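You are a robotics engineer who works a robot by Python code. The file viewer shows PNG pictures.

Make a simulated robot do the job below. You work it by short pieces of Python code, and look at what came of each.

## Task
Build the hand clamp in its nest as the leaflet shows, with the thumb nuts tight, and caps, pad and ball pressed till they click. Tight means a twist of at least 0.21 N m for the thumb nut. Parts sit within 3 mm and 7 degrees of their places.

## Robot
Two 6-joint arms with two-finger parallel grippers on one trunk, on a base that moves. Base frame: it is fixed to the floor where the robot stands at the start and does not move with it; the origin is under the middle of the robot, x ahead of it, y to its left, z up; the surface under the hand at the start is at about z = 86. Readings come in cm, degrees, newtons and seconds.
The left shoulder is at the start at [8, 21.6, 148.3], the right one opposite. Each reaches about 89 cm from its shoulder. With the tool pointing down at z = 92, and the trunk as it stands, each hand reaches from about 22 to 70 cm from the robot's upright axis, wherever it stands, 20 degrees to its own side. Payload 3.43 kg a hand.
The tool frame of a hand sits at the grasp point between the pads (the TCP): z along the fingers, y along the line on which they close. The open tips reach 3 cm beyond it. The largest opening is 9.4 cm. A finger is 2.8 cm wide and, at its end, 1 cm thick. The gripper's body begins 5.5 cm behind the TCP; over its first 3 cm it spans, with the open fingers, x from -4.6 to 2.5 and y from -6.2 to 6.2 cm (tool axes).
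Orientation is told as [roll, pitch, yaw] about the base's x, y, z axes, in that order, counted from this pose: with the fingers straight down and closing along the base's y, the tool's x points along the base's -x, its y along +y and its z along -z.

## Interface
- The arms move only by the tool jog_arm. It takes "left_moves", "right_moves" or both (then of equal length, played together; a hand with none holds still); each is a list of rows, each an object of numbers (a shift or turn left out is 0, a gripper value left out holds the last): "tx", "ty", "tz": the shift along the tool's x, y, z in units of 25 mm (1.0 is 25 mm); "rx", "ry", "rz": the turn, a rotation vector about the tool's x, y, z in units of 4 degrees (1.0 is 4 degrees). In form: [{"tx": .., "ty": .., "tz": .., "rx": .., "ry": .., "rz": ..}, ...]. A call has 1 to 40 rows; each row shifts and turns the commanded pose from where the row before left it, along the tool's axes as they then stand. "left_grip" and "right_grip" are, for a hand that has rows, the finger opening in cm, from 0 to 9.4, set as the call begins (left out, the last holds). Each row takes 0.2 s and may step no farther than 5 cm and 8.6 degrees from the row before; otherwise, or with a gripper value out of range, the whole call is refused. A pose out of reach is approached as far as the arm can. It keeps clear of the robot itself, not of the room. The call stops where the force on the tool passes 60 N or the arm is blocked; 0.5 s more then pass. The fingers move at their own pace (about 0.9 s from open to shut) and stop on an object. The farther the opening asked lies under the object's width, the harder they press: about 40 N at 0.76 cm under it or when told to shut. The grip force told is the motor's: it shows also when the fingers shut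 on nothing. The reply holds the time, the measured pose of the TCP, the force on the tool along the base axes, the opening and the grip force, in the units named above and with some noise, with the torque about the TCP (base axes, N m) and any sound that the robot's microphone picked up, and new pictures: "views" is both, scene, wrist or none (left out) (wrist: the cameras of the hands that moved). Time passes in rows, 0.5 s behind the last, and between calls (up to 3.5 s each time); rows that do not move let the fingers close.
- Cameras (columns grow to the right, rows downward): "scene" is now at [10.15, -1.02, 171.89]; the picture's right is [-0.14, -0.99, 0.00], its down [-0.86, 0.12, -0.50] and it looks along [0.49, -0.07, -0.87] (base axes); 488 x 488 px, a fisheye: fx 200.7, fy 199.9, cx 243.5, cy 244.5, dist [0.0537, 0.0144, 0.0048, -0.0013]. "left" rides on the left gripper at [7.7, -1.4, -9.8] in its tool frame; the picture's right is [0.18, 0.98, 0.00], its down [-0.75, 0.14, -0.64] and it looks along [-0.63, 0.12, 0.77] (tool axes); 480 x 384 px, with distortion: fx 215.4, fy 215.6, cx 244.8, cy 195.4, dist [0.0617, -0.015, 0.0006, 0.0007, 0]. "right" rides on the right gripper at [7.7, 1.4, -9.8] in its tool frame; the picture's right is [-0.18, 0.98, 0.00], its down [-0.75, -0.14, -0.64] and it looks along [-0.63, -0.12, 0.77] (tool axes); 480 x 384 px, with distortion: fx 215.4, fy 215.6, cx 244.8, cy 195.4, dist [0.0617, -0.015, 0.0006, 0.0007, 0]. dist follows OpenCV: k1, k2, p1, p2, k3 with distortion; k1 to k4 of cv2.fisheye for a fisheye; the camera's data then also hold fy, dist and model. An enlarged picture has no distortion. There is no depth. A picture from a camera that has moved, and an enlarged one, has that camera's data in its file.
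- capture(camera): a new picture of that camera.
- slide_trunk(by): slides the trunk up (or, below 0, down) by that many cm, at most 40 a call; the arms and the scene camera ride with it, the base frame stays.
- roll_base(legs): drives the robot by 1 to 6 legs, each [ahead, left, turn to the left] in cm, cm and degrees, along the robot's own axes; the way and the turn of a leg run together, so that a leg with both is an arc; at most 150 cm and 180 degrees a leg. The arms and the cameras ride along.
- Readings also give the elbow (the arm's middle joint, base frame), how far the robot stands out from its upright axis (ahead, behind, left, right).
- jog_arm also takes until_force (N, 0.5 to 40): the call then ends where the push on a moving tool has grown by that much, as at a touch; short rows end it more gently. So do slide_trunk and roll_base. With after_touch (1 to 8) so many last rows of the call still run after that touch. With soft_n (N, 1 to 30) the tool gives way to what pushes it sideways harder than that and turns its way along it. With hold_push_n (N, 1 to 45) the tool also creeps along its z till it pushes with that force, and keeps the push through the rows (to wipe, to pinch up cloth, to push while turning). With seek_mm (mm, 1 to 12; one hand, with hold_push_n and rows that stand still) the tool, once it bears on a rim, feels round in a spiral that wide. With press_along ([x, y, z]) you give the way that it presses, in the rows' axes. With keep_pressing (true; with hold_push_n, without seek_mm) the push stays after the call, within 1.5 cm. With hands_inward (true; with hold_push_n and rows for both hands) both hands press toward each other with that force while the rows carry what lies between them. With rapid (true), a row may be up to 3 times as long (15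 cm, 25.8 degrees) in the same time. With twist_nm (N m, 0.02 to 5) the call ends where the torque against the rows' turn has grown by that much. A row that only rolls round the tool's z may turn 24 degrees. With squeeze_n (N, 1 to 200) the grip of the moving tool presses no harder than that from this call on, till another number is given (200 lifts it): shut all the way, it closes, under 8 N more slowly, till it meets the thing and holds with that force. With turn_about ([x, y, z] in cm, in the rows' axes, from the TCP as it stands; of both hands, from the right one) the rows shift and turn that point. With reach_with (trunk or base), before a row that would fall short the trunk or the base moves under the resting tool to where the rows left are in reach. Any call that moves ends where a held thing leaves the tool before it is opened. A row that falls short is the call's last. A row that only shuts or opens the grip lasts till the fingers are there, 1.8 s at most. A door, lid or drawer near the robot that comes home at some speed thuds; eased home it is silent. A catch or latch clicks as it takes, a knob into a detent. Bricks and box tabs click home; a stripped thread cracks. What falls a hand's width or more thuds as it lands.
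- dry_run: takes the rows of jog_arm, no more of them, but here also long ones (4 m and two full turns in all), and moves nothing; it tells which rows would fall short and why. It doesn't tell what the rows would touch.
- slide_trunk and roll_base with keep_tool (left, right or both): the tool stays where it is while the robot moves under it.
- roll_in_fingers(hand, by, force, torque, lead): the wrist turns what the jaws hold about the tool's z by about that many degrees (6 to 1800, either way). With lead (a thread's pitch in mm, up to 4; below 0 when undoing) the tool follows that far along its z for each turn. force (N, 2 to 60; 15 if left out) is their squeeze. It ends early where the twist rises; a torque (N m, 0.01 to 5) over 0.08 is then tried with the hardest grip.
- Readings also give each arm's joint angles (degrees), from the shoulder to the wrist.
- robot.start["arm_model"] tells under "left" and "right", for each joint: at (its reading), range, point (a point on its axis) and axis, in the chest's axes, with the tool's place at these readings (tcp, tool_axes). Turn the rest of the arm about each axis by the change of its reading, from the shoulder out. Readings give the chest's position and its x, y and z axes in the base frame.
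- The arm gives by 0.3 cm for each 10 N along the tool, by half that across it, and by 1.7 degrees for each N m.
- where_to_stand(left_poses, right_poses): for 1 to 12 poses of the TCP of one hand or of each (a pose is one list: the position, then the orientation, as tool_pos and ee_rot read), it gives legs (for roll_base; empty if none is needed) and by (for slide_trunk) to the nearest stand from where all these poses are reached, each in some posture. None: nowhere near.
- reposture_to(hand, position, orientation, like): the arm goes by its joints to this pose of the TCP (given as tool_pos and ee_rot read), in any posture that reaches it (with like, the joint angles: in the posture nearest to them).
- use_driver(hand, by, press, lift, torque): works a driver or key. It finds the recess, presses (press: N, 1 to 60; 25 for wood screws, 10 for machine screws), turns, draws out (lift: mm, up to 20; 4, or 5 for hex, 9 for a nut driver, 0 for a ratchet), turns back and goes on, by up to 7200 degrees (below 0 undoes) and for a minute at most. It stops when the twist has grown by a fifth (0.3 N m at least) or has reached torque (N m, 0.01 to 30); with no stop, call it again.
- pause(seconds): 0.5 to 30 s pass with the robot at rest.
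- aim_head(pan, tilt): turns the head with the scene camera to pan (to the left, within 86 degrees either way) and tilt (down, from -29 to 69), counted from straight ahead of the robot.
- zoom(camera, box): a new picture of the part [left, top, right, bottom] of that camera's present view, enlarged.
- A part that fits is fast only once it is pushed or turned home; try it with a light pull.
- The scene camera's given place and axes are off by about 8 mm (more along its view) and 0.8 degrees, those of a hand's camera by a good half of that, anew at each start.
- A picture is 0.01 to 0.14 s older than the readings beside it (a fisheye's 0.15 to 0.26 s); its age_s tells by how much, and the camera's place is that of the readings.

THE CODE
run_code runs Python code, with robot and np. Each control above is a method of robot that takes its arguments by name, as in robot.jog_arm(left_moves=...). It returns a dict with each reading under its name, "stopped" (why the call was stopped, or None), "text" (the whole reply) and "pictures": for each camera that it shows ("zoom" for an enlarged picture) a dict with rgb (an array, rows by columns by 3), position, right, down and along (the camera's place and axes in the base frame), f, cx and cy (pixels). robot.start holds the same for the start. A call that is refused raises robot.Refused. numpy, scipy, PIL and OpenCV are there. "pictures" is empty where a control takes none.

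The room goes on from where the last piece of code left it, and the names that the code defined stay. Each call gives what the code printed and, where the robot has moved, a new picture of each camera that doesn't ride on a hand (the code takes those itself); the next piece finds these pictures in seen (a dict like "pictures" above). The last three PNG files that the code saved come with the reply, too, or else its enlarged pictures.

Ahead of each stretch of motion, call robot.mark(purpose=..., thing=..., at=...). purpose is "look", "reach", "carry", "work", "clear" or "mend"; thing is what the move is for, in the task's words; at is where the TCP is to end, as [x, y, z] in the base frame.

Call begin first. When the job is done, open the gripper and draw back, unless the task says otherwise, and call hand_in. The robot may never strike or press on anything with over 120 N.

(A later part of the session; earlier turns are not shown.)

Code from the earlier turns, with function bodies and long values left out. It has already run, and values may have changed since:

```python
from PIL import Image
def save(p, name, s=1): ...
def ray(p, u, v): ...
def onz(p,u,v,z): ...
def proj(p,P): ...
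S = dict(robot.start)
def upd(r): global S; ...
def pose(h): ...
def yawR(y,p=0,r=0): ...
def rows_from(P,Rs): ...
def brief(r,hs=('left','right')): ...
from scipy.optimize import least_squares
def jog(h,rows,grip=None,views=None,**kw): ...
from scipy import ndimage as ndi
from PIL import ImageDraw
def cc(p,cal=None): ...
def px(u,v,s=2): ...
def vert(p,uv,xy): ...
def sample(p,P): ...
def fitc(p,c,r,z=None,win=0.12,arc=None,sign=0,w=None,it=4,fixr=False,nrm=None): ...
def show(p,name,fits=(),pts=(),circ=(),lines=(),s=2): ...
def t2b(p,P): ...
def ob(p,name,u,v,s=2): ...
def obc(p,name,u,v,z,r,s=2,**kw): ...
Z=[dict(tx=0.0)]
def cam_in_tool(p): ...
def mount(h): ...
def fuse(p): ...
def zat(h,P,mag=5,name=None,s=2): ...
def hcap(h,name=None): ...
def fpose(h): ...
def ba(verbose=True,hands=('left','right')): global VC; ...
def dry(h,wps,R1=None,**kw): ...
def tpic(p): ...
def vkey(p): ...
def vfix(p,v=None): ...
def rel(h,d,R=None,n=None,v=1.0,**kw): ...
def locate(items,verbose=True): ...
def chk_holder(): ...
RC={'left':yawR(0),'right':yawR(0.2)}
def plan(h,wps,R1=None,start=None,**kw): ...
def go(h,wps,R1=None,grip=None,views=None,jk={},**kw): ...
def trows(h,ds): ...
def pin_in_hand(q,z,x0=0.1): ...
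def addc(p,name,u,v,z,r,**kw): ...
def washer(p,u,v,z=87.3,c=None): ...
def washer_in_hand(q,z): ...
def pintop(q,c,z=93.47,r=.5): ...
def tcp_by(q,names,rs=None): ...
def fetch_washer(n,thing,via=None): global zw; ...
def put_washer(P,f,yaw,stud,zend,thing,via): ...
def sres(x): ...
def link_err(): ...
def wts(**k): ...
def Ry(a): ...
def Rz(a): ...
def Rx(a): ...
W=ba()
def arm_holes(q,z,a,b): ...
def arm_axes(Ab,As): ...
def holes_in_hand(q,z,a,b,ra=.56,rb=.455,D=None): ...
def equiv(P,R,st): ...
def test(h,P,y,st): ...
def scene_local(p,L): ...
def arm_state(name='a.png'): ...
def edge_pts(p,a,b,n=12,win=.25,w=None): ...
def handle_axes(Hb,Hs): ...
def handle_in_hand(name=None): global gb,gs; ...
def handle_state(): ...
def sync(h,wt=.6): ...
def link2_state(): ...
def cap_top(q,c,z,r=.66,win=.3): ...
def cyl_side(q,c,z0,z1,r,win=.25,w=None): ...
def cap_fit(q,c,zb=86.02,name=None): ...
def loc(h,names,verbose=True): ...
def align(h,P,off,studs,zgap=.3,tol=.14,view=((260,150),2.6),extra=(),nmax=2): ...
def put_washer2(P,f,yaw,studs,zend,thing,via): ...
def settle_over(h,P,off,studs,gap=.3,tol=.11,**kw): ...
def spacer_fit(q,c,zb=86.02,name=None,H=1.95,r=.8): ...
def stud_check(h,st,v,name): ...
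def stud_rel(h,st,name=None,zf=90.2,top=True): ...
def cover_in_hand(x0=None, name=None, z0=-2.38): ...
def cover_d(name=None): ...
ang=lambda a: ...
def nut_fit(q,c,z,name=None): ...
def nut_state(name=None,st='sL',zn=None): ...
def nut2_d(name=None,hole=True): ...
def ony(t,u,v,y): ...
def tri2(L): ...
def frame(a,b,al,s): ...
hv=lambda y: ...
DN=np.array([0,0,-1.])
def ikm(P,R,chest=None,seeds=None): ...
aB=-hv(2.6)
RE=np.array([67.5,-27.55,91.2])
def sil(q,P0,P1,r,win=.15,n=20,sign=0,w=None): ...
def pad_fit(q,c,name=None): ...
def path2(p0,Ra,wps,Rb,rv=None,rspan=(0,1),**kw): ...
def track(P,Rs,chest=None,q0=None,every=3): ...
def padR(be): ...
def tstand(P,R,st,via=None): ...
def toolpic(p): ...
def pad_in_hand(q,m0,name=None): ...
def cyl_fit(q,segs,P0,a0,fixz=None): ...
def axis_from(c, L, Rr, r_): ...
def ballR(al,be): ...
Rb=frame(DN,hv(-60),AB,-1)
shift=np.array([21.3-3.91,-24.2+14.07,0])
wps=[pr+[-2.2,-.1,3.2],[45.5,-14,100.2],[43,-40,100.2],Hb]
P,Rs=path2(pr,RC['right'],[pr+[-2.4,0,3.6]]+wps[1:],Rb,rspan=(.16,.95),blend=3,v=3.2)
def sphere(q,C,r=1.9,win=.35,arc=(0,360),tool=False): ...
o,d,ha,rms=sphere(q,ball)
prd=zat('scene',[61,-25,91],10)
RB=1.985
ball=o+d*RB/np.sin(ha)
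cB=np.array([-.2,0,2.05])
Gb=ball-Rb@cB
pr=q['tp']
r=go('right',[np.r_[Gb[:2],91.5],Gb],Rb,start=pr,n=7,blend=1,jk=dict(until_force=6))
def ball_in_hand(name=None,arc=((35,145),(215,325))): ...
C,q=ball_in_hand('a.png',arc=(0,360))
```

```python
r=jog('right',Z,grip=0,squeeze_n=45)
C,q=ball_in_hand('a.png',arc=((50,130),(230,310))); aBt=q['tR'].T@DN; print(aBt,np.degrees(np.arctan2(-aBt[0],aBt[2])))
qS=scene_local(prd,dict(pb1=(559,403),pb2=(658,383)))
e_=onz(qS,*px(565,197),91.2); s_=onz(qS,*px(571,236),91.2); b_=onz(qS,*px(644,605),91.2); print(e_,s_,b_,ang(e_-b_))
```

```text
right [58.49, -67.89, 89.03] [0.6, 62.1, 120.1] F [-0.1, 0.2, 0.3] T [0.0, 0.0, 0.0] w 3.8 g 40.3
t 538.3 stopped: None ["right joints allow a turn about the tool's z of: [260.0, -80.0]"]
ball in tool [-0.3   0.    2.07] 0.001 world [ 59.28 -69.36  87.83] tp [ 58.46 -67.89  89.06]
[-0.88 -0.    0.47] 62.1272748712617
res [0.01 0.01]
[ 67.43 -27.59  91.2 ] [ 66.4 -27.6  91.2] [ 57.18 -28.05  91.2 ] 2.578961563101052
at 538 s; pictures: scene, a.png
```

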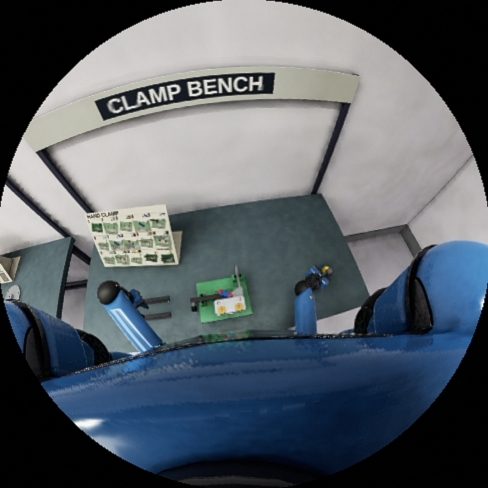

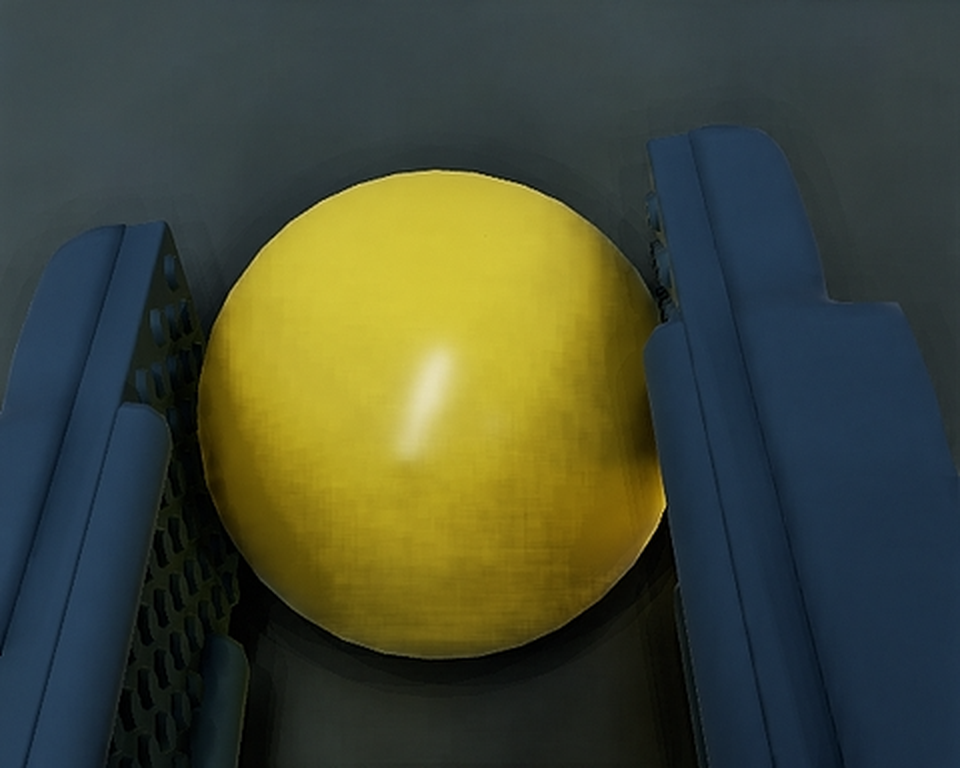

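```python
cB=C.copy(); RE=np.array([67.47,-27.58,91.2]); Rr=ballR(62.1,0); Hr=RE-aB*2.9-Rr@cB; print(Hr)
sync('right'); pr=fpose('right')[0]
P,Rs=path2(pr,RC['right'],[pr+[0,0,4.8],[71.8,-38,93.4],Hr],Rr,rspan=(.06,.97),blend=4,n=28)
print(track(P,Rs,every=2)); rows=rows_from(P,Rs); print(max(np.linalg.norm([r_['rx'],r_['ry'],r_['rz']])*4 for r_ in rows))
body=np.array([[x,y,z] for x in (-4.6,2.5) for y in (-6.2,6.2) for z in (-5.5,-8.5)]+[[x,y,3] for x in (-1.4,1.4) for y in (-3,3)]+[[x,y,z] for x in (6,10.5) for y in (-1,4) for z in (-8.3,-12.5)])
print([round(float((p_+body@R_.T)[:,2].min()),1) for p_,R_ in zip(P,Rs)])
print([round(float(min([99]+[b[0] for b in (p_+body@R_.T) if b[1]>-33 and b[2]<96])),1) for p_,R_ in zip(P,Rs)])
print(robot.dry_run(right_moves=rows)['text'])
print(robot.dry_run(right_moves=rows+[dict(zip(('tx','ty','tz'),map(float,Rr.T@aB*2.8/2.5)))])['text'])
```

```text
[ 71.6  -27.39  92.89]
0 [ 58.5 -67.9  89.1] [ 18. -18.   0.  89. -69. -39. -93.] 0.0 47.5
2 [ 58.5 -67.9  89.7] [ 18. -19.   0.  91. -68. -40. -95.] 0.0 47.1
4 [ 58.5 -67.9  91.5] [  18.  -20.    0.   95.  -64.  -41. -100.] 0.0 45.9
6 [ 59.3 -66.1  93.6] [  16.  -21.    0.  102.  -52.  -47. -115.] 0.0 44.5
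8 [ 61.  -62.2  93.8] [   9.  -19.    0.  106.  -42.  -58. -127.] 0.0 41.3
10 [ 62.8 -58.1  93.7] [   3.  -15.    0.  107.  -34.  -69. -136.] 0.0 36.0
12 [ 64.7 -53.9  93.6] [  -2.  -10.    0.  105.  -27.  -80. -143.] 0.0 29.1
14 [ 66.5 -49.8  93.6] [  -5.   -4.    0.  101.  -21.  -89. -148.] 0.0 23.7
16 [ 68.4 -45.7  93.5] [  -8.    4.    0.   95.  -16.  -97. -152.] 0.0 17.8
18 [ 70.2 -41.6  93.5] [ -10.   11.    0.   86.  -10. -103. -156.] 0.0 12.1
20 [ 71.5 -37.2  93.3] [ -13.   19.    0.   74.   -4. -106. -158.] 0.0 8.6
22 [ 71.7 -33.   93.2] [ -16.   26.    0.   62.    2. -108. -160.] 0.0 7.1
24 [ 71.6 -29.9  93. ] [ -18.   32.    0.   50.    6. -107. -163.] 0.0 8.0
26 [ 71.6 -28.   92.9] [ -19.   36.    0.   43.    8. -105. -163.] 0.0 9.1
28 [ 71.6 -27.4  92.9] [ -20.   36.    0.   42.    8. -105. -162.] 0.0 9.6
7.1
5.611871631949137
[86.4, 86.6, 87.0, 87.8, 88.9, 90.1, 90.6, 90.6, 90.4, 90.2, 90.0, 89.9, 89.8, 89.7, 89.7, 89.7, 89.8, 89.8, 89.9, 89.8, 89.7, 89.7, 89.6, 89.6, 89.6, 89.6, 89.6, 89.6, 89.6]
[99.0, 99.0, 99.0, 99.0, 99.0, 99.0, 99.0, 99.0, 99.0, 99.0, 99.0, 99.0, 99.0, 99.0, 99.0, 99.0, 99.0, 99.0, 99.0, 99.0, 99.0, 69.8, 69.5, 69.2, 69.0, 68.8, 68.8, 68.8, 68.8]
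every row is in reach
every row is in reach
at 538 s; pictures: scene
```

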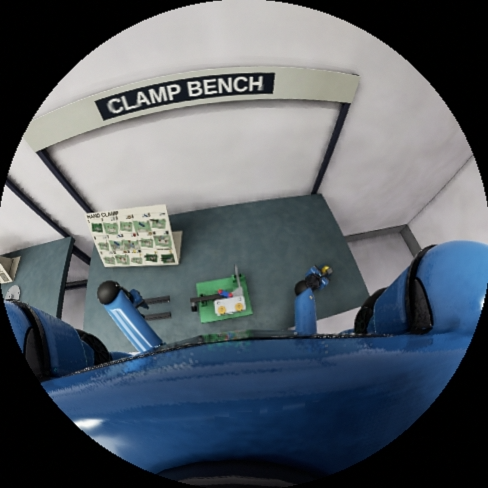

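```python
robot.mark(purpose='carry',thing='ball',at=list(map(float,RE-aB*.85-Rr@cB)))
P,Rs=path2(pr,RC['right'],[pr+[0,0,4.8],[72.7,-35,93.3],Hr],Rr,rspan=(.06,.95),blend=4,n=27)
rows=rows_from(P,Rs); t=robot.dry_run(right_moves=rows)['text']; print(t)
if 'every row' in t:
    r=jog('right',rows); RC['right']=Rr
    C,q=ball_in_hand(arc=((50,130),(230,310))); print(q['tR']@aBt,aB,S['right_joint angles'])
    p=hcap('right'); show(p,'a.png',pts=[W['pb1'],W['pb2'],W['sL'],W['sR']],lines=[[RE,RE+aB*10]])
    prd=zat('scene',[66,-27,91],14); show(prd,'b.png',pts=[W['pb1'],W['pb2'],RE])
```

```text
every row is in reach
right [71.52, -27.12, 93.09] [-0.2, -27.6, -177.2] F [0.2, -0.7, -0.8] T [0.03, -0.05, 0.02] w 3.8 g 39.8
t 544.1 stopped: None ["right joints allow a turn about the tool's z of: [330.0, -10.0]"]
ball in tool [-0.29  0.    2.07] 0.003 world [ 70.19 -27.11  91.36] tp [ 71.4  -27.06  93.06]
[-1.   -0.04 -0.  ] [-1.   -0.05 -0.  ] [-20.4, 35.9, 0.0, 43.0, 8.5, -105.2, -162.1]
at 544 s; pictures: scene, a.png, b.png
```

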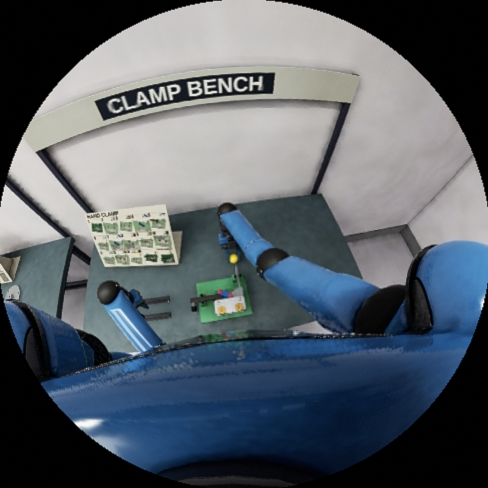

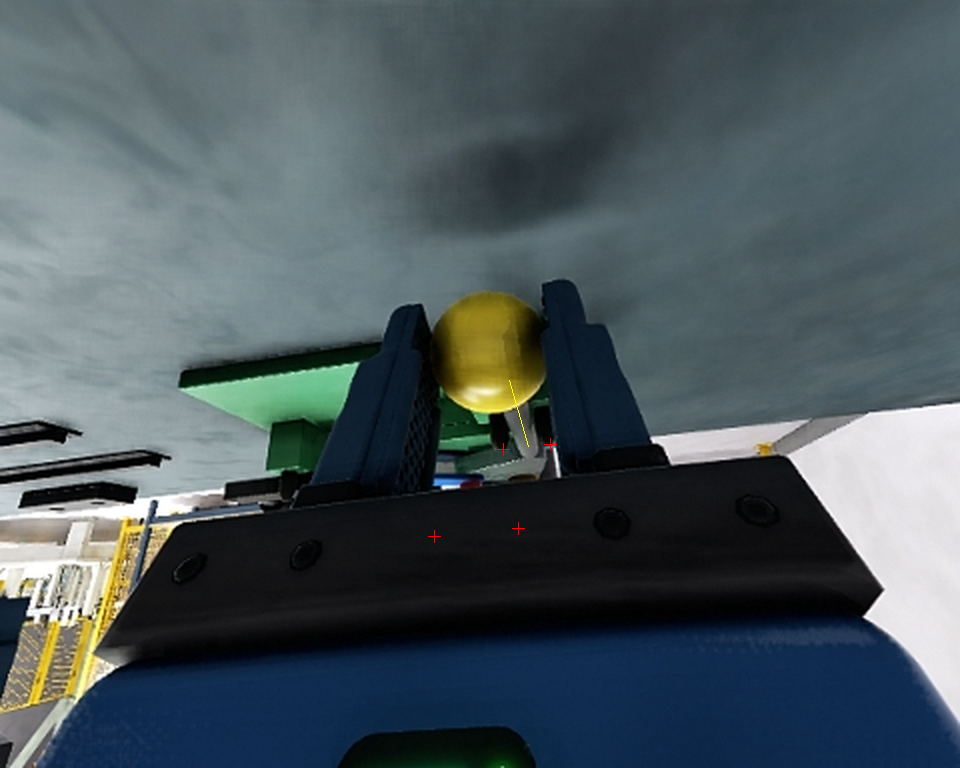

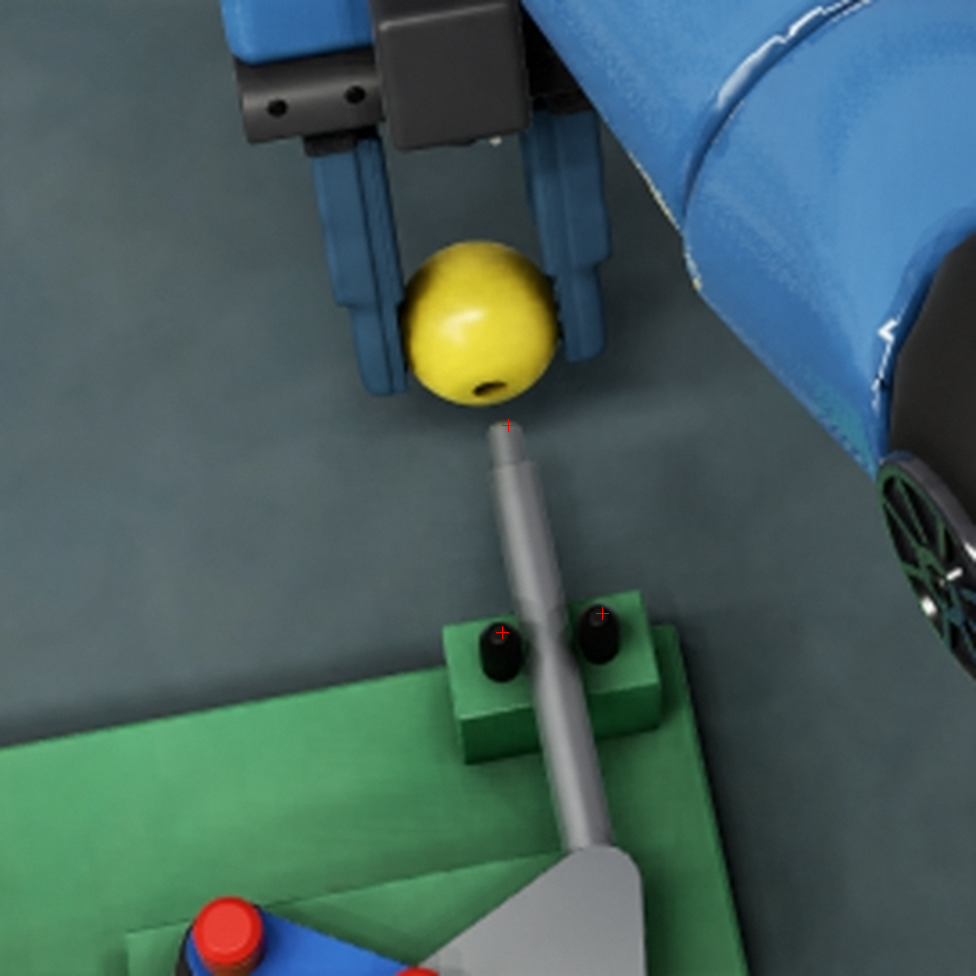

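```python
pz=zat('scene',[68.5,-27.3,91.3],30); save(pz,'a.png',2)
qz=zat('right',(258,210),6); show(qz,'b.png',pts=[W['pb1'],W['pb2']],lines=[[RE,RE+aB*10]])
print(pz['rgb'].shape,pz['f'],prd['f'])
```

```text
(488, 488, 3) 1820.5 1820.5
at 544 s; pictures: a.png, b.png
```

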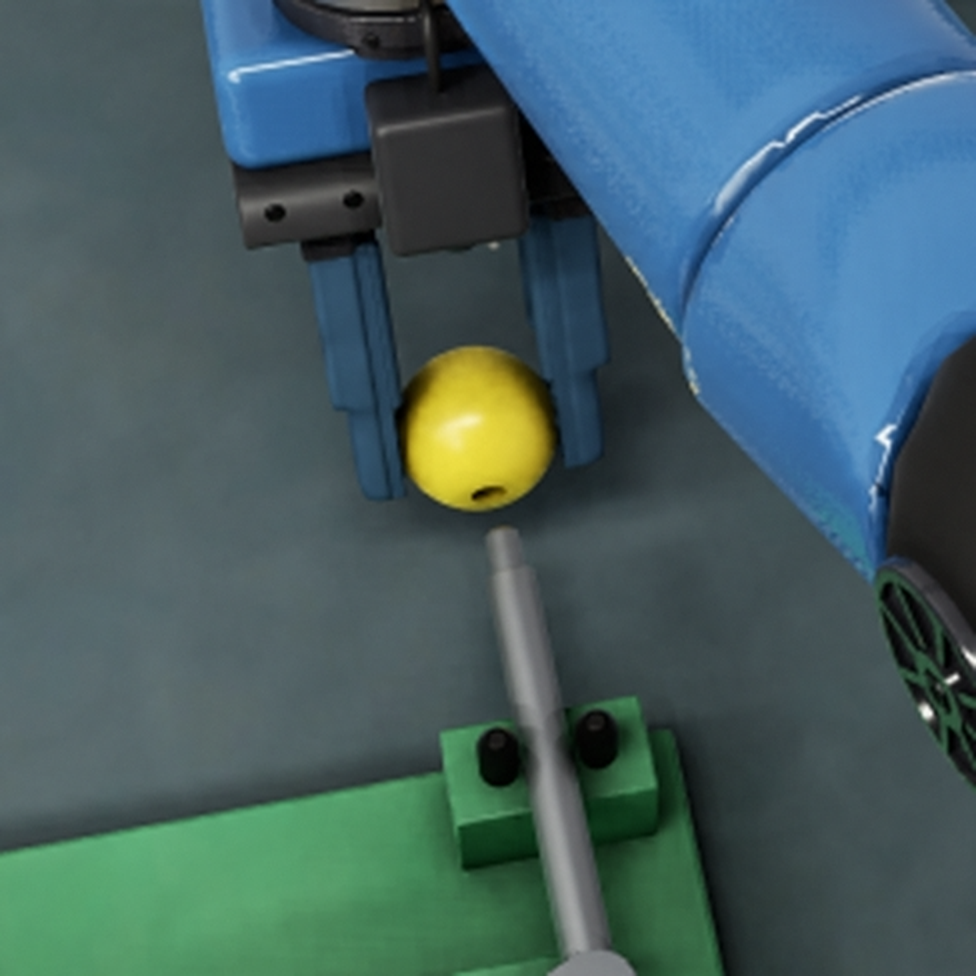

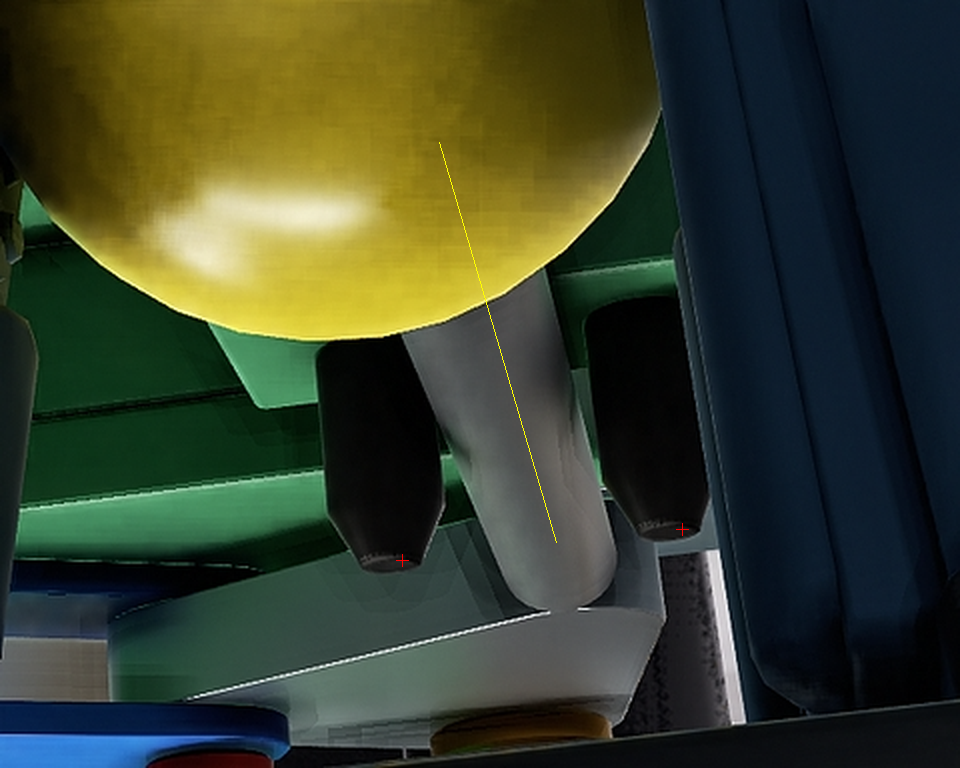

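```python
v=locate([(qz,px(392,564),W['pb1']),(qz,px(669,531),W['pb2'])]); qv=vfix(qz,v); c=cc(qv)
Cw=qv['tp']+qv['tR']@C; print('ball (hand cam)',Cw,'mouth',Cw+1.93*qv['tR']@aBt)
n=axis_from(c,((402,335),(505,580)),((545,267),(614,545)),.6)
for x0 in (58,63,67.47):
    A=np.array([n[0],n[1],[1,0,0]]); b=np.array([n[0]@c['position']+.6,n[1]@c['position']+.6,x0]); P_=np.linalg.solve(A,b)
    nm=n[0]-n[1]; y_=(nm@c['position']-nm[0]*x0-nm[2]*91.2)/nm[1]; print(x0,P_.round(2),'y at z 91.2',round(y_,2))
qS=scene_local(pz,dict(pb1=(496,737),pb2=(595,718)))
o,d,ha,rms=sphere(dict(qS,h='none') if False else pz,Cw,r=2,win=.4,arc=((40,140),(220,320))); 
uvb=proj(cc(pz),o+d*80)[0]; a_,d_=ray(qS,*uvb); Cs=a_+d_*(Cw[2]-a_[2])/d_[2]; print('ball (scene, same z)',Cs,'r',np.sin(ha)*np.linalg.norm(Cs-a_))
a_,d_=ray(qS,*px(487,493)); bq=d_@(Cs-a_); Hs=a_+d_*(bq-np.sqrt(bq**2-(np.linalg.norm(Cs-a_)**2-1.94**2))); print('hole',Hs,(Hs-Cs)/1.94)
print('rod',onz(qS,*px(501,531),91.2),onz(qS,*px(582,950),91.2))
```

```text
view corr [ 0.09 -0.02 -0.01  0.01  0.02 -0.  ] res 0.013990027579051989
ball (hand cam) [ 70.2  -27.21  91.35] mouth [ 68.27 -27.29  91.34]
58 [ 58.   -28.04  91.03] y at z 91.2 -28.07
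63 [ 63.   -27.77  91.05] y at z 91.2 -27.8
67.47 [ 67.47 -27.53  91.06] y at z 91.2 -27.55
res [0. 0.]
ball (scene, same z) [ 70.2  -27.31  91.35] r 1.9919578719579147
hole [ 68.28 -27.35  91.66] [-0.99 -0.02  0.16]
rod [ 67.45 -27.57  91.2 ] [ 56.93 -28.04  91.2 ]
at 544 s; pictures: none, as the robot has not moved
```

```python
ims=[zat('scene',[68.5,-27.3,91.3],30) for k in range(4)]
A=np.mean([i['rgb'].astype(float) for i in ims],0); pzz=dict(ims[0]); pzz['rgb']=A.astype(np.uint8)
def crop(q,P,half,name,circs=(),s=10):
    u,v=proj(q,P)[0]; u0,v0=int(u-half),int(v-half); im=Image.fromarray(q['rgb'][v0:v0+2*half,u0:u0+2*half]).resize((2*half*s,2*half*s),Image.BICUBIC); dr=ImageDraw.Draw(im)
    for c_,n_,r_,col in circs:
        e1=np.cross(n_,[0,0,1.]); e1/=np.linalg.norm(e1); e2=np.cross(n_,e1); th=np.radians(np.arange(0,360,12))
        for a,b in (proj(q,c_+r_*(np.outer(np.cos(th),e1)+np.outer(np.sin(th),e2)))-[u0,v0]+.5)*s: dr.ellipse([a-1.5,b-1.5,a+1.5,b+1.5],fill=col)
    im.save(name)
qS2=dict(qS); qS2['rgb']=pzz['rgb']
crop(qS2,Cs+aB*1.2,46,'a.png')
crop(qS2,Cs+aB*1.2,46,'b.png',[(Cs+aB*1.8,aB,.45,(255,0,255)),(Cs+aB*1.8,aB,.87,(0,0,255))])
g=np.clip(1-(A[...,0]-60)/120,0,1); u,v=proj(qS,Cs+aB*1.78)[0]; yy,xx=np.mgrid[:488,:488]; m=(((xx-u)/13)**2+((yy-v+1)/6.5)**2<1)*g
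w=m.sum(); mu=np.array([(m*xx).sum(),(m*yy).sum()])/w; Cv=np.cov(np.stack([xx.ravel(),yy.ravel()]),aweights=m.ravel()); ev=np.sqrt(np.linalg.eigvalsh(Cv))*2; print(mu,(u,v),ev,'area',w,'cos',w/(np.pi*ev[1]**2))
```

```text
[244.04 246.59] (np.float64(243.93586591991607), np.float64(246.25409056560267)) [ 4.31 10.32] area 95.91041666666668 cos 0.28644383038457133
at 544 s; pictures: a.png, b.png
```

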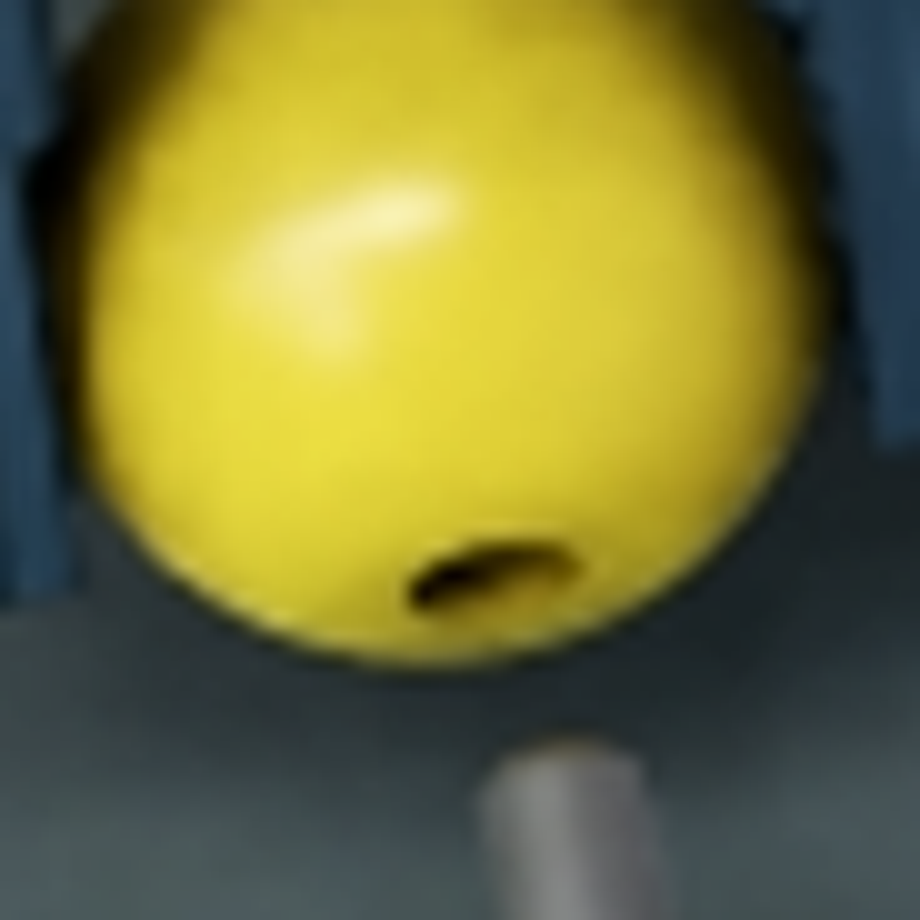

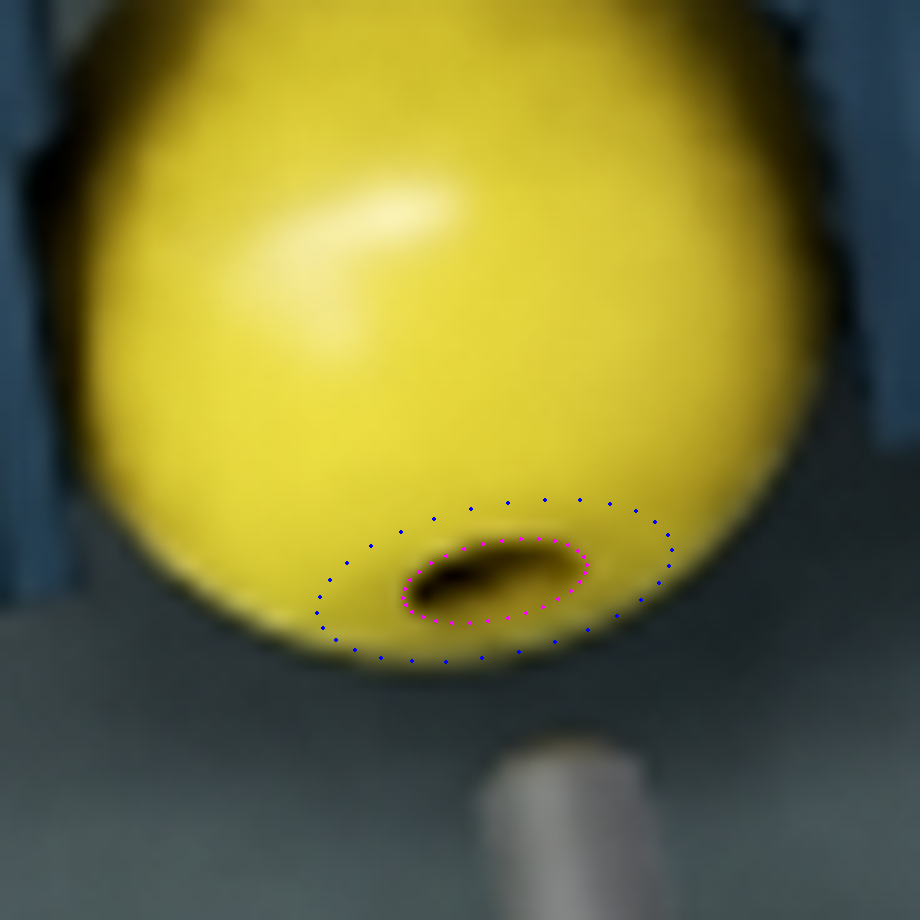

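```python
jog('right',trows('right',[aB*.33+[0,-.065,-.055]]*2))
def ball_check(name='a.png'):
    qz=zat('right',(258,210),6); out=[]
    pz=zat('scene',[68.5,-27.3,91.3],30); qS=scene_local(pz,dict(pb1=(496,737),pb2=(595,718)))
    Cw=qz['tp']+qz['tR']@C
    o,d,ha,rms=sphere(pz,Cw,r=2,win=.4,arc=((215,325),(25,60),(120,155))); uvb=proj(cc(pz),o+d*80)[0]; a_,d_=ray(qS,*uvb); Cs=a_+d_*(Cw[2]-a_[2])/d_[2]
    print('ball by readings',Cw,'by scene',Cs,'axis y there',round(-27.57+(Cs[0]-67.45)*.045,2))
    crop(qS,np.array([67.9,-27.5,91.2]),46,name,[(Cs+aB*1.8,aB,.45,(255,0,255)),(np.array([67.45,-27.57,91.2]),aB,.3,(0,0,255))])
    show(qz,'b.png',pts=[W['pb1'],W['pb2']],lines=[[Cw+qz['tR']@aBt*2,Cw+qz['tR']@aBt*12]])
    return Cw,Cs,qz
Cw,Cs,qz=ball_check()
```

```text
right [70.83, -27.46, 92.93] [-0.2, -27.6, -177.2] F [0.6, -0.2, -0.6] T [-0.06, -0.01, 0.03] w 3.8 g 39.8
t 544.8 stopped: None ["right joints allow a turn about the tool's z of: [330.0, -10.0]"]
res [0. 0.]
ball by readings [ 69.53 -27.41  91.23] by scene [ 69.67 -27.54  91.23] axis y there -27.47
at 545 s; pictures: scene, a.png, b.png
```

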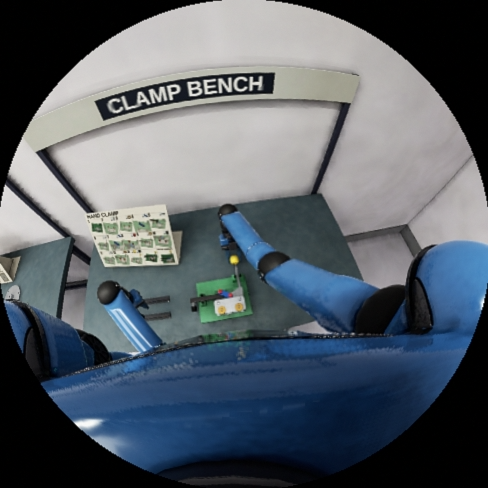

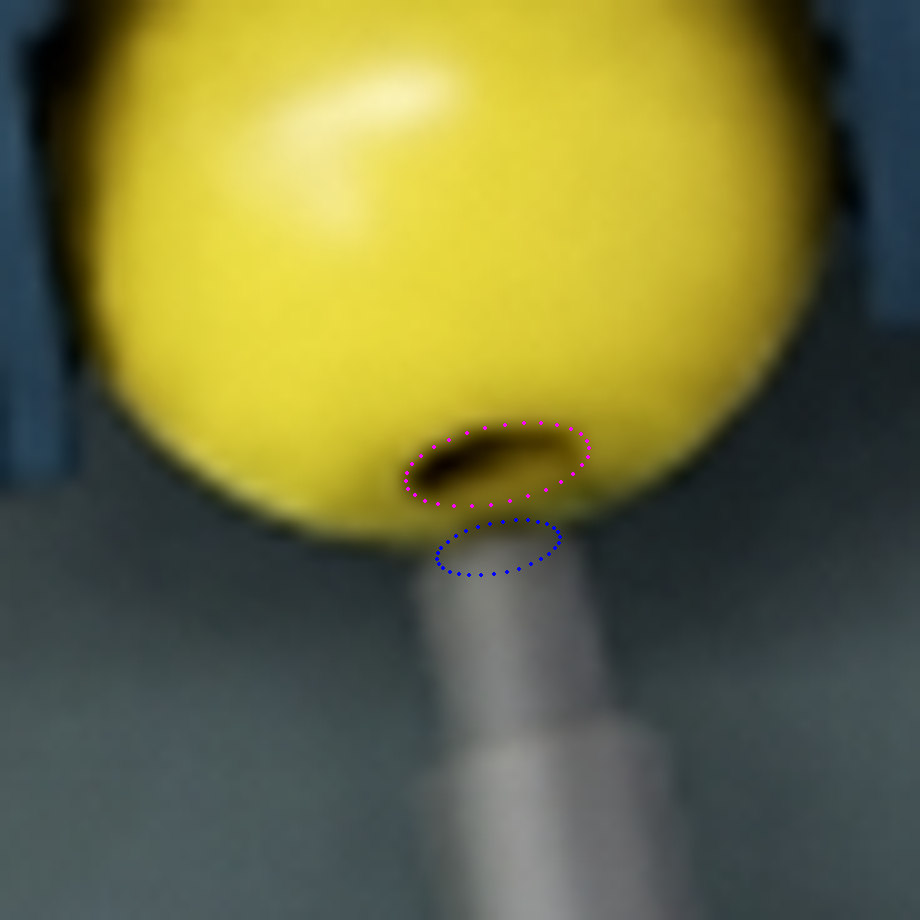

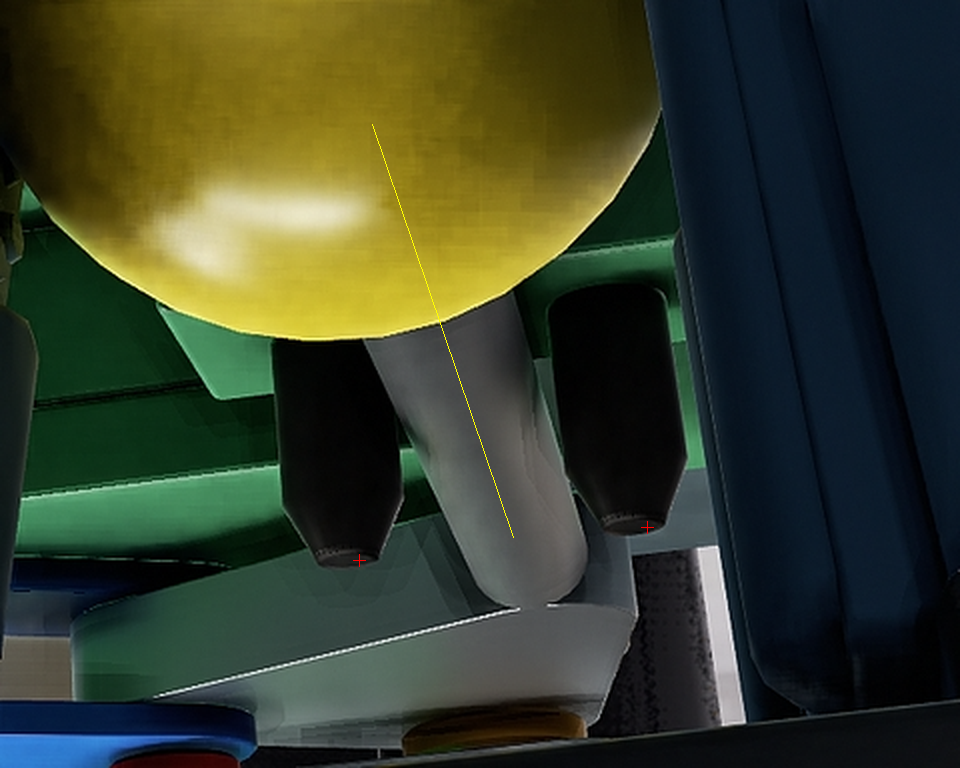

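```python
robot.mark(purpose='work',thing='ball',at=list(map(float,RE-aB*.7-Rr@cB)))
r=jog('right',trows('right',[aB*.2+[0,.02,0]]+[aB*.2]*9),until_force=9)
Cw,Cs,qz=ball_check()
```

```text
right [69.4, -27.43, 93.08] [-0.1, -27.2, -177.1] F [7.8, -0.3, -0.9] T [-0.02, -0.07, 0.13] w 3.8 g 40.6
t 547.0 stopped: None ["right joints allow a turn about the tool's z of: [330.0, -10.0]", 'heard: snap']
res [0.01 0.01]
ball by readings [ 68.1  -27.49  91.35] by scene [ 68.16 -27.6   91.35] axis y there -27.54
at 547 s; pictures: scene, a.png, b.png
```

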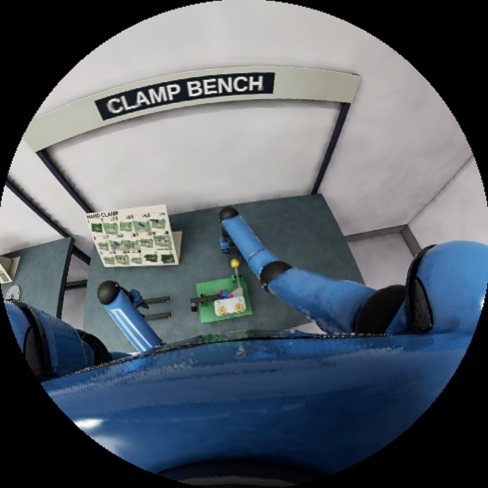

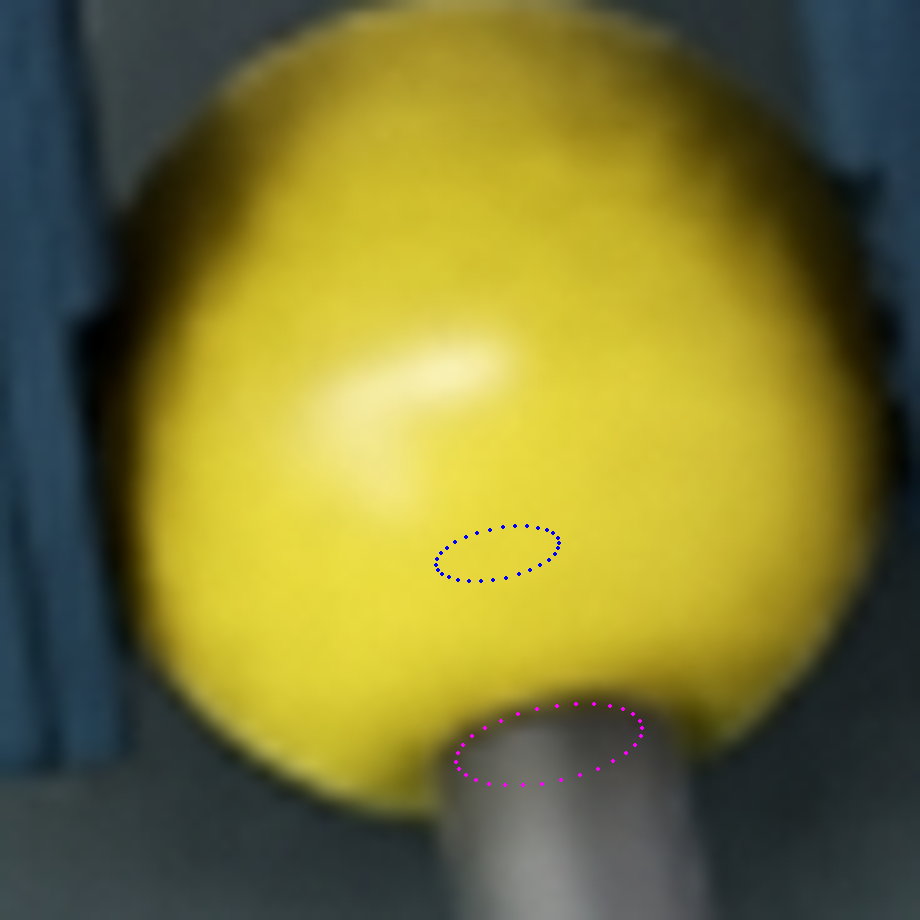

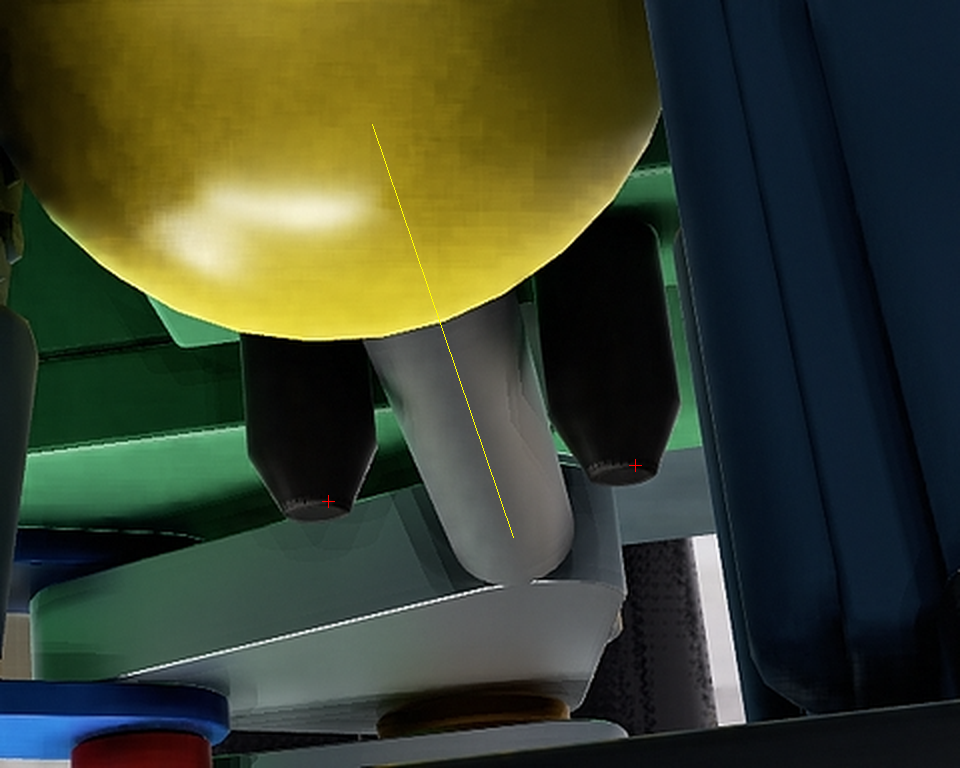

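```python
r=jog('right',trows('right',[-aB*.17,-aB*.15])+Z*2); f0=np.array(r['right_mean force'])@aB; print(r['right_mean force'],f0)
if f0<1.5:
    r=jog('right',trows('right',[-aB*.05]*6)+Z*2,until_force=float(np.clip(1.8-f0,1.5,5))); print(r.get('right_mean force'))
Cw,Cs,qz=ball_check()
```

```text
right [69.4, -27.56, 92.94] [-0.1, -27.4, -177.1] F [3.8, -1.3, -1.6] T [0.02, -0.04, 0.1] w 3.8 g 39.9
t 547.9 stopped: None ["right joints allow a turn about the tool's z of: [330.0, -10.0]"]
[4.69, -0.31, -0.72] -4.671109445998384
right [69.43, -27.37, 93.01] [-0.2, -27.6, -177.0] F [-0.8, -0.9, -1.4] T [0.05, 0.01, 0.09] w 3.8 g 40.2
t 549.7 stopped: None ["right joints allow a turn about the tool's z of: [330.0, -10.0]"]
[0.06, -1.08, -0.93]
res [0. 0.]
ball by readings [ 68.11 -27.47  91.2 ] by scene [ 68.01 -27.59  91.2 ] axis y there -27.54
at 550 s; pictures: scene, a.png, b.png
```

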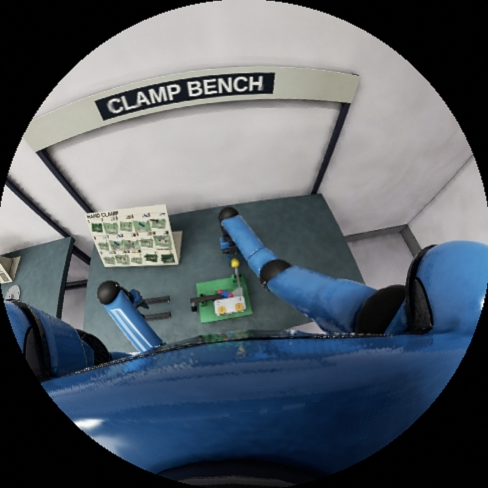

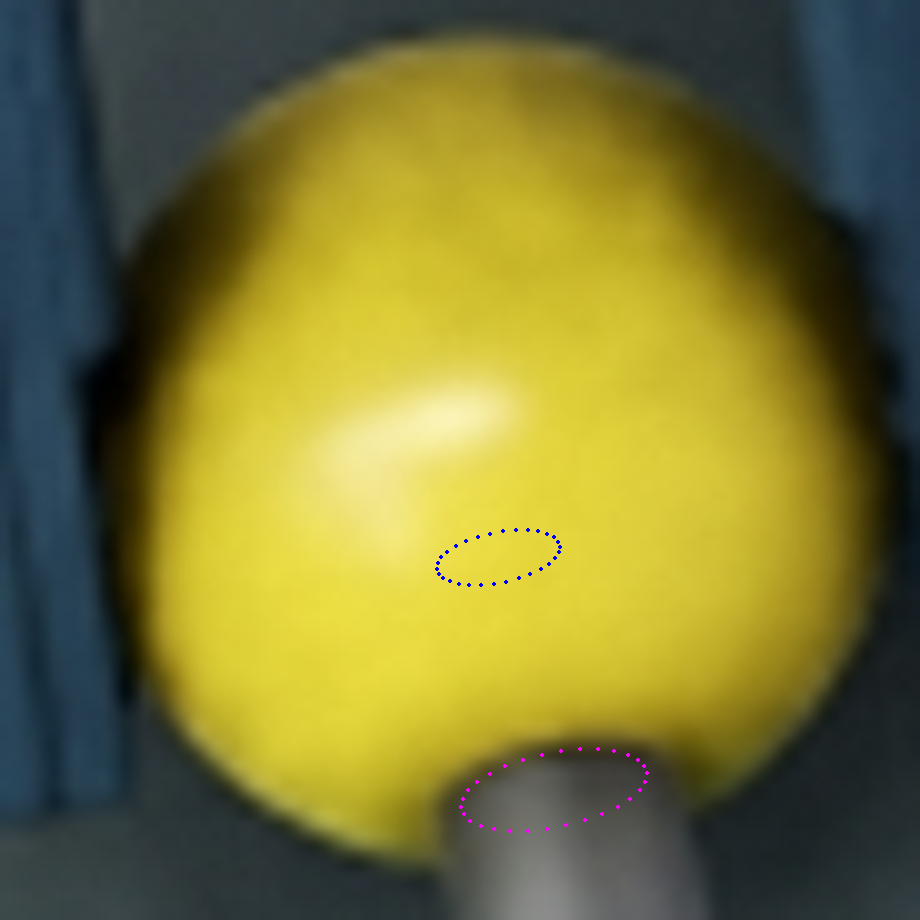

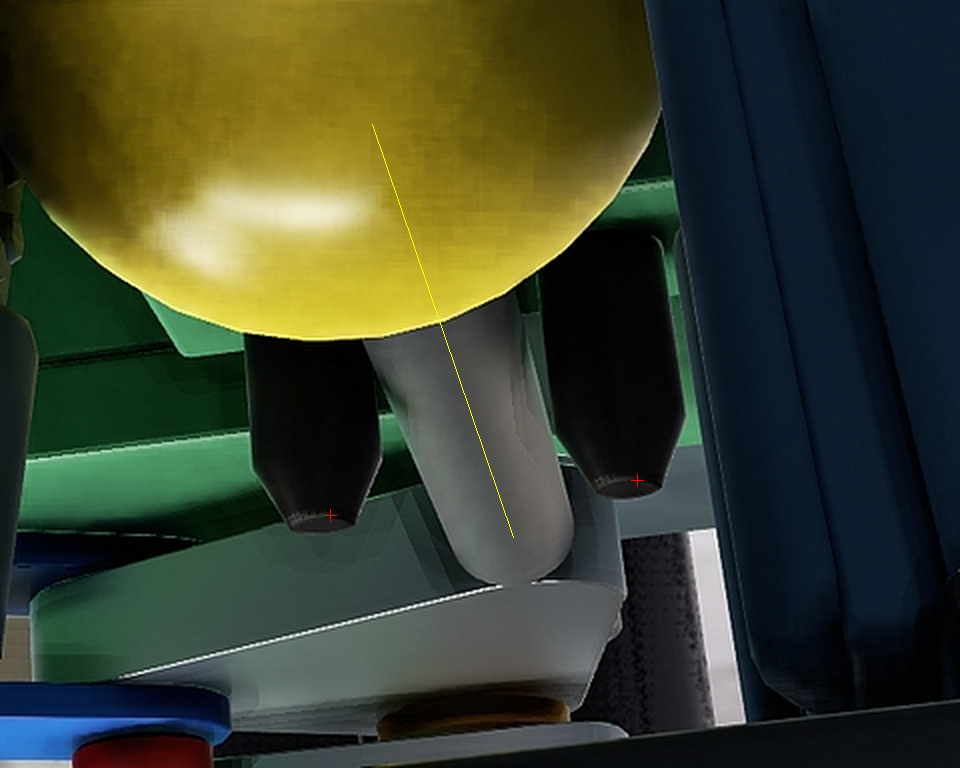

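```python
r=jog('right',trows('right',[-aB*.05]*6)+Z*2,until_force=2.0); print(r.get('right_mean force'))
qz=zat('right',(258,210),6); Cw=qz['tp']+qz['tR']@C; print(Cw); show(qz,'b.png',lines=[[Cw+qz['tR']@aBt*2,Cw+qz['tR']@aBt*12]]);
```

```text
right [69.53, -27.4, 92.81] [-0.2, -27.7, -177.1] F [-0.9, -0.8, -0.3] T [0.01, 0.0, 0.12] w 3.8 g 40.2
t 551.6 stopped: stopped in row 7 (right hand): the force on the tool changed by as much as was asked; the commanded pose now lies on the row's line, as far along as the tool got ["right joints allow a turn about the tool's z of: [330.0, -10.0]", "stopped in row 7 (right hand): the force on the tool changed by as much as was asked; the commanded pose now lies on the row's line, as far along as the tool got"]
None
[ 68.28 -27.49  91.11]
at 552 s; pictures: scene, b.png
```

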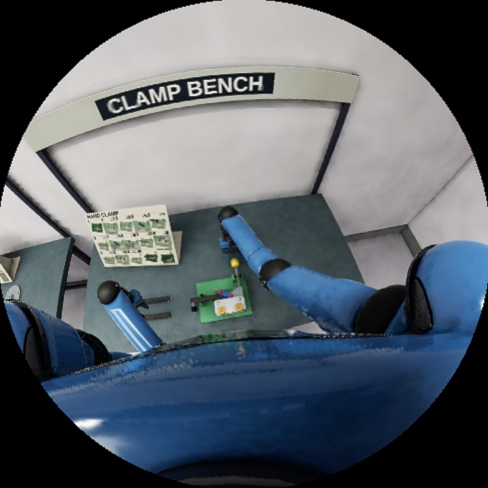

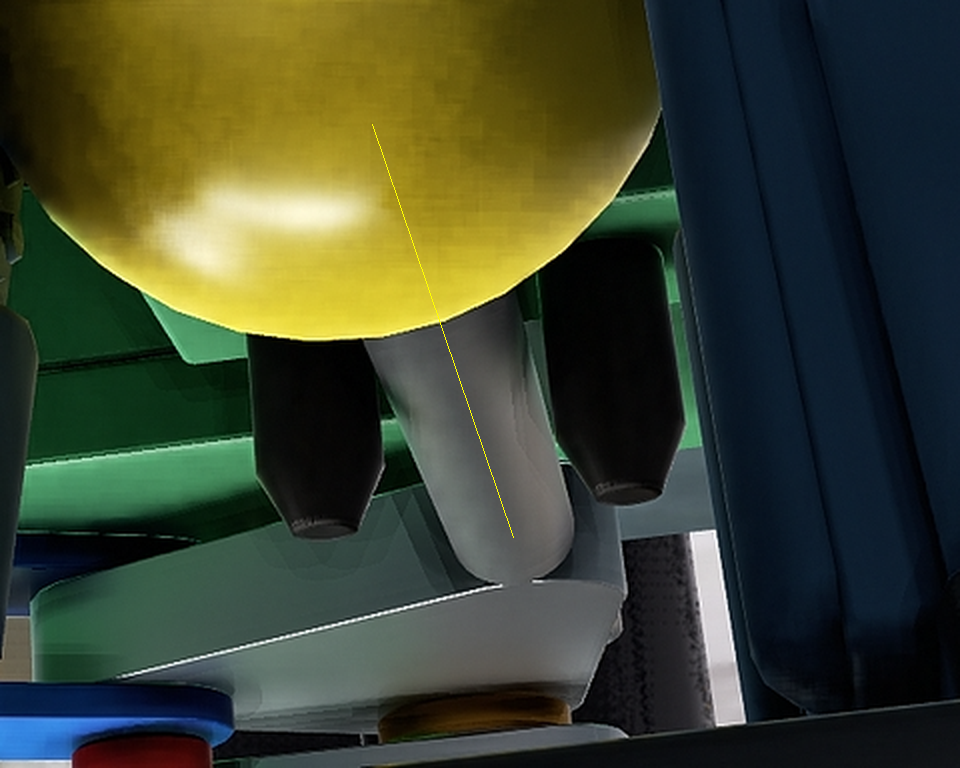

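```python
sync('right'); pr=fpose('right')[0]; E=np.array([68,-48,100.]); Re=yawR(150)
P,Rs=path2(pr,RC['right'],[pr+[2.6,.1,6.0],E],Re,rspan=(.12,1),blend=2.2,v=3.0)
print(track(P,Rs,every=2)); rows=rows_from(P,Rs); t=robot.dry_run(right_moves=rows)['text']; print(t)
if 'every row' in t:
    robot.mark(purpose='clear',thing='ball',at=list(map(float,E)))
    jog('right',Z,grip=5.6)
    zat('scene',[66,-27,91],14,'a.png')
```

```text
0 [ 69.5 -27.4  92.8] [ -21.   31.    0.   51.    9. -108. -161.] 0.0 6.5
2 [ 70.2 -27.4  94.3] [ -20.   31.    0.   53.    9. -111. -161.] 0.0 4.2
4 [ 71.8 -28.1  98.5] [ -19.   30.    0.   64.    9. -117. -157.] 0.0 -1.7
6 [ 70.9 -33.5  99.2] [ -14.   22.    0.   80.    6. -118. -154.] 0.0 -3.4
8 [ 69.8 -39.   99.5] [  -8.   15.    0.   92.    3. -117. -153.] 0.0 -2.1
10 [ 68.7 -44.4  99.8] [  -1.    9.    0.  101.    1. -114. -153.] 0.0 1.0
12 [ 68.1 -47.6 100. ] [   3.    6.    0.  105.    0. -111. -153.] 0.0 3.6
13 [ 68. -48. 100.] [   4.    6.    0.  105.    0. -111. -154.] 0.0 3.9
-3.4
right hand would fall short: row 4, 5, 6 (row 4: joint 5 at its end (1 is at the shoulder); short by 1.0 cm and 2.0 degrees; another posture of the arm reaches the last pose; with reach_with the robot looks for a place from which the rows are in reach)
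at 552 s; pictures: scene
```

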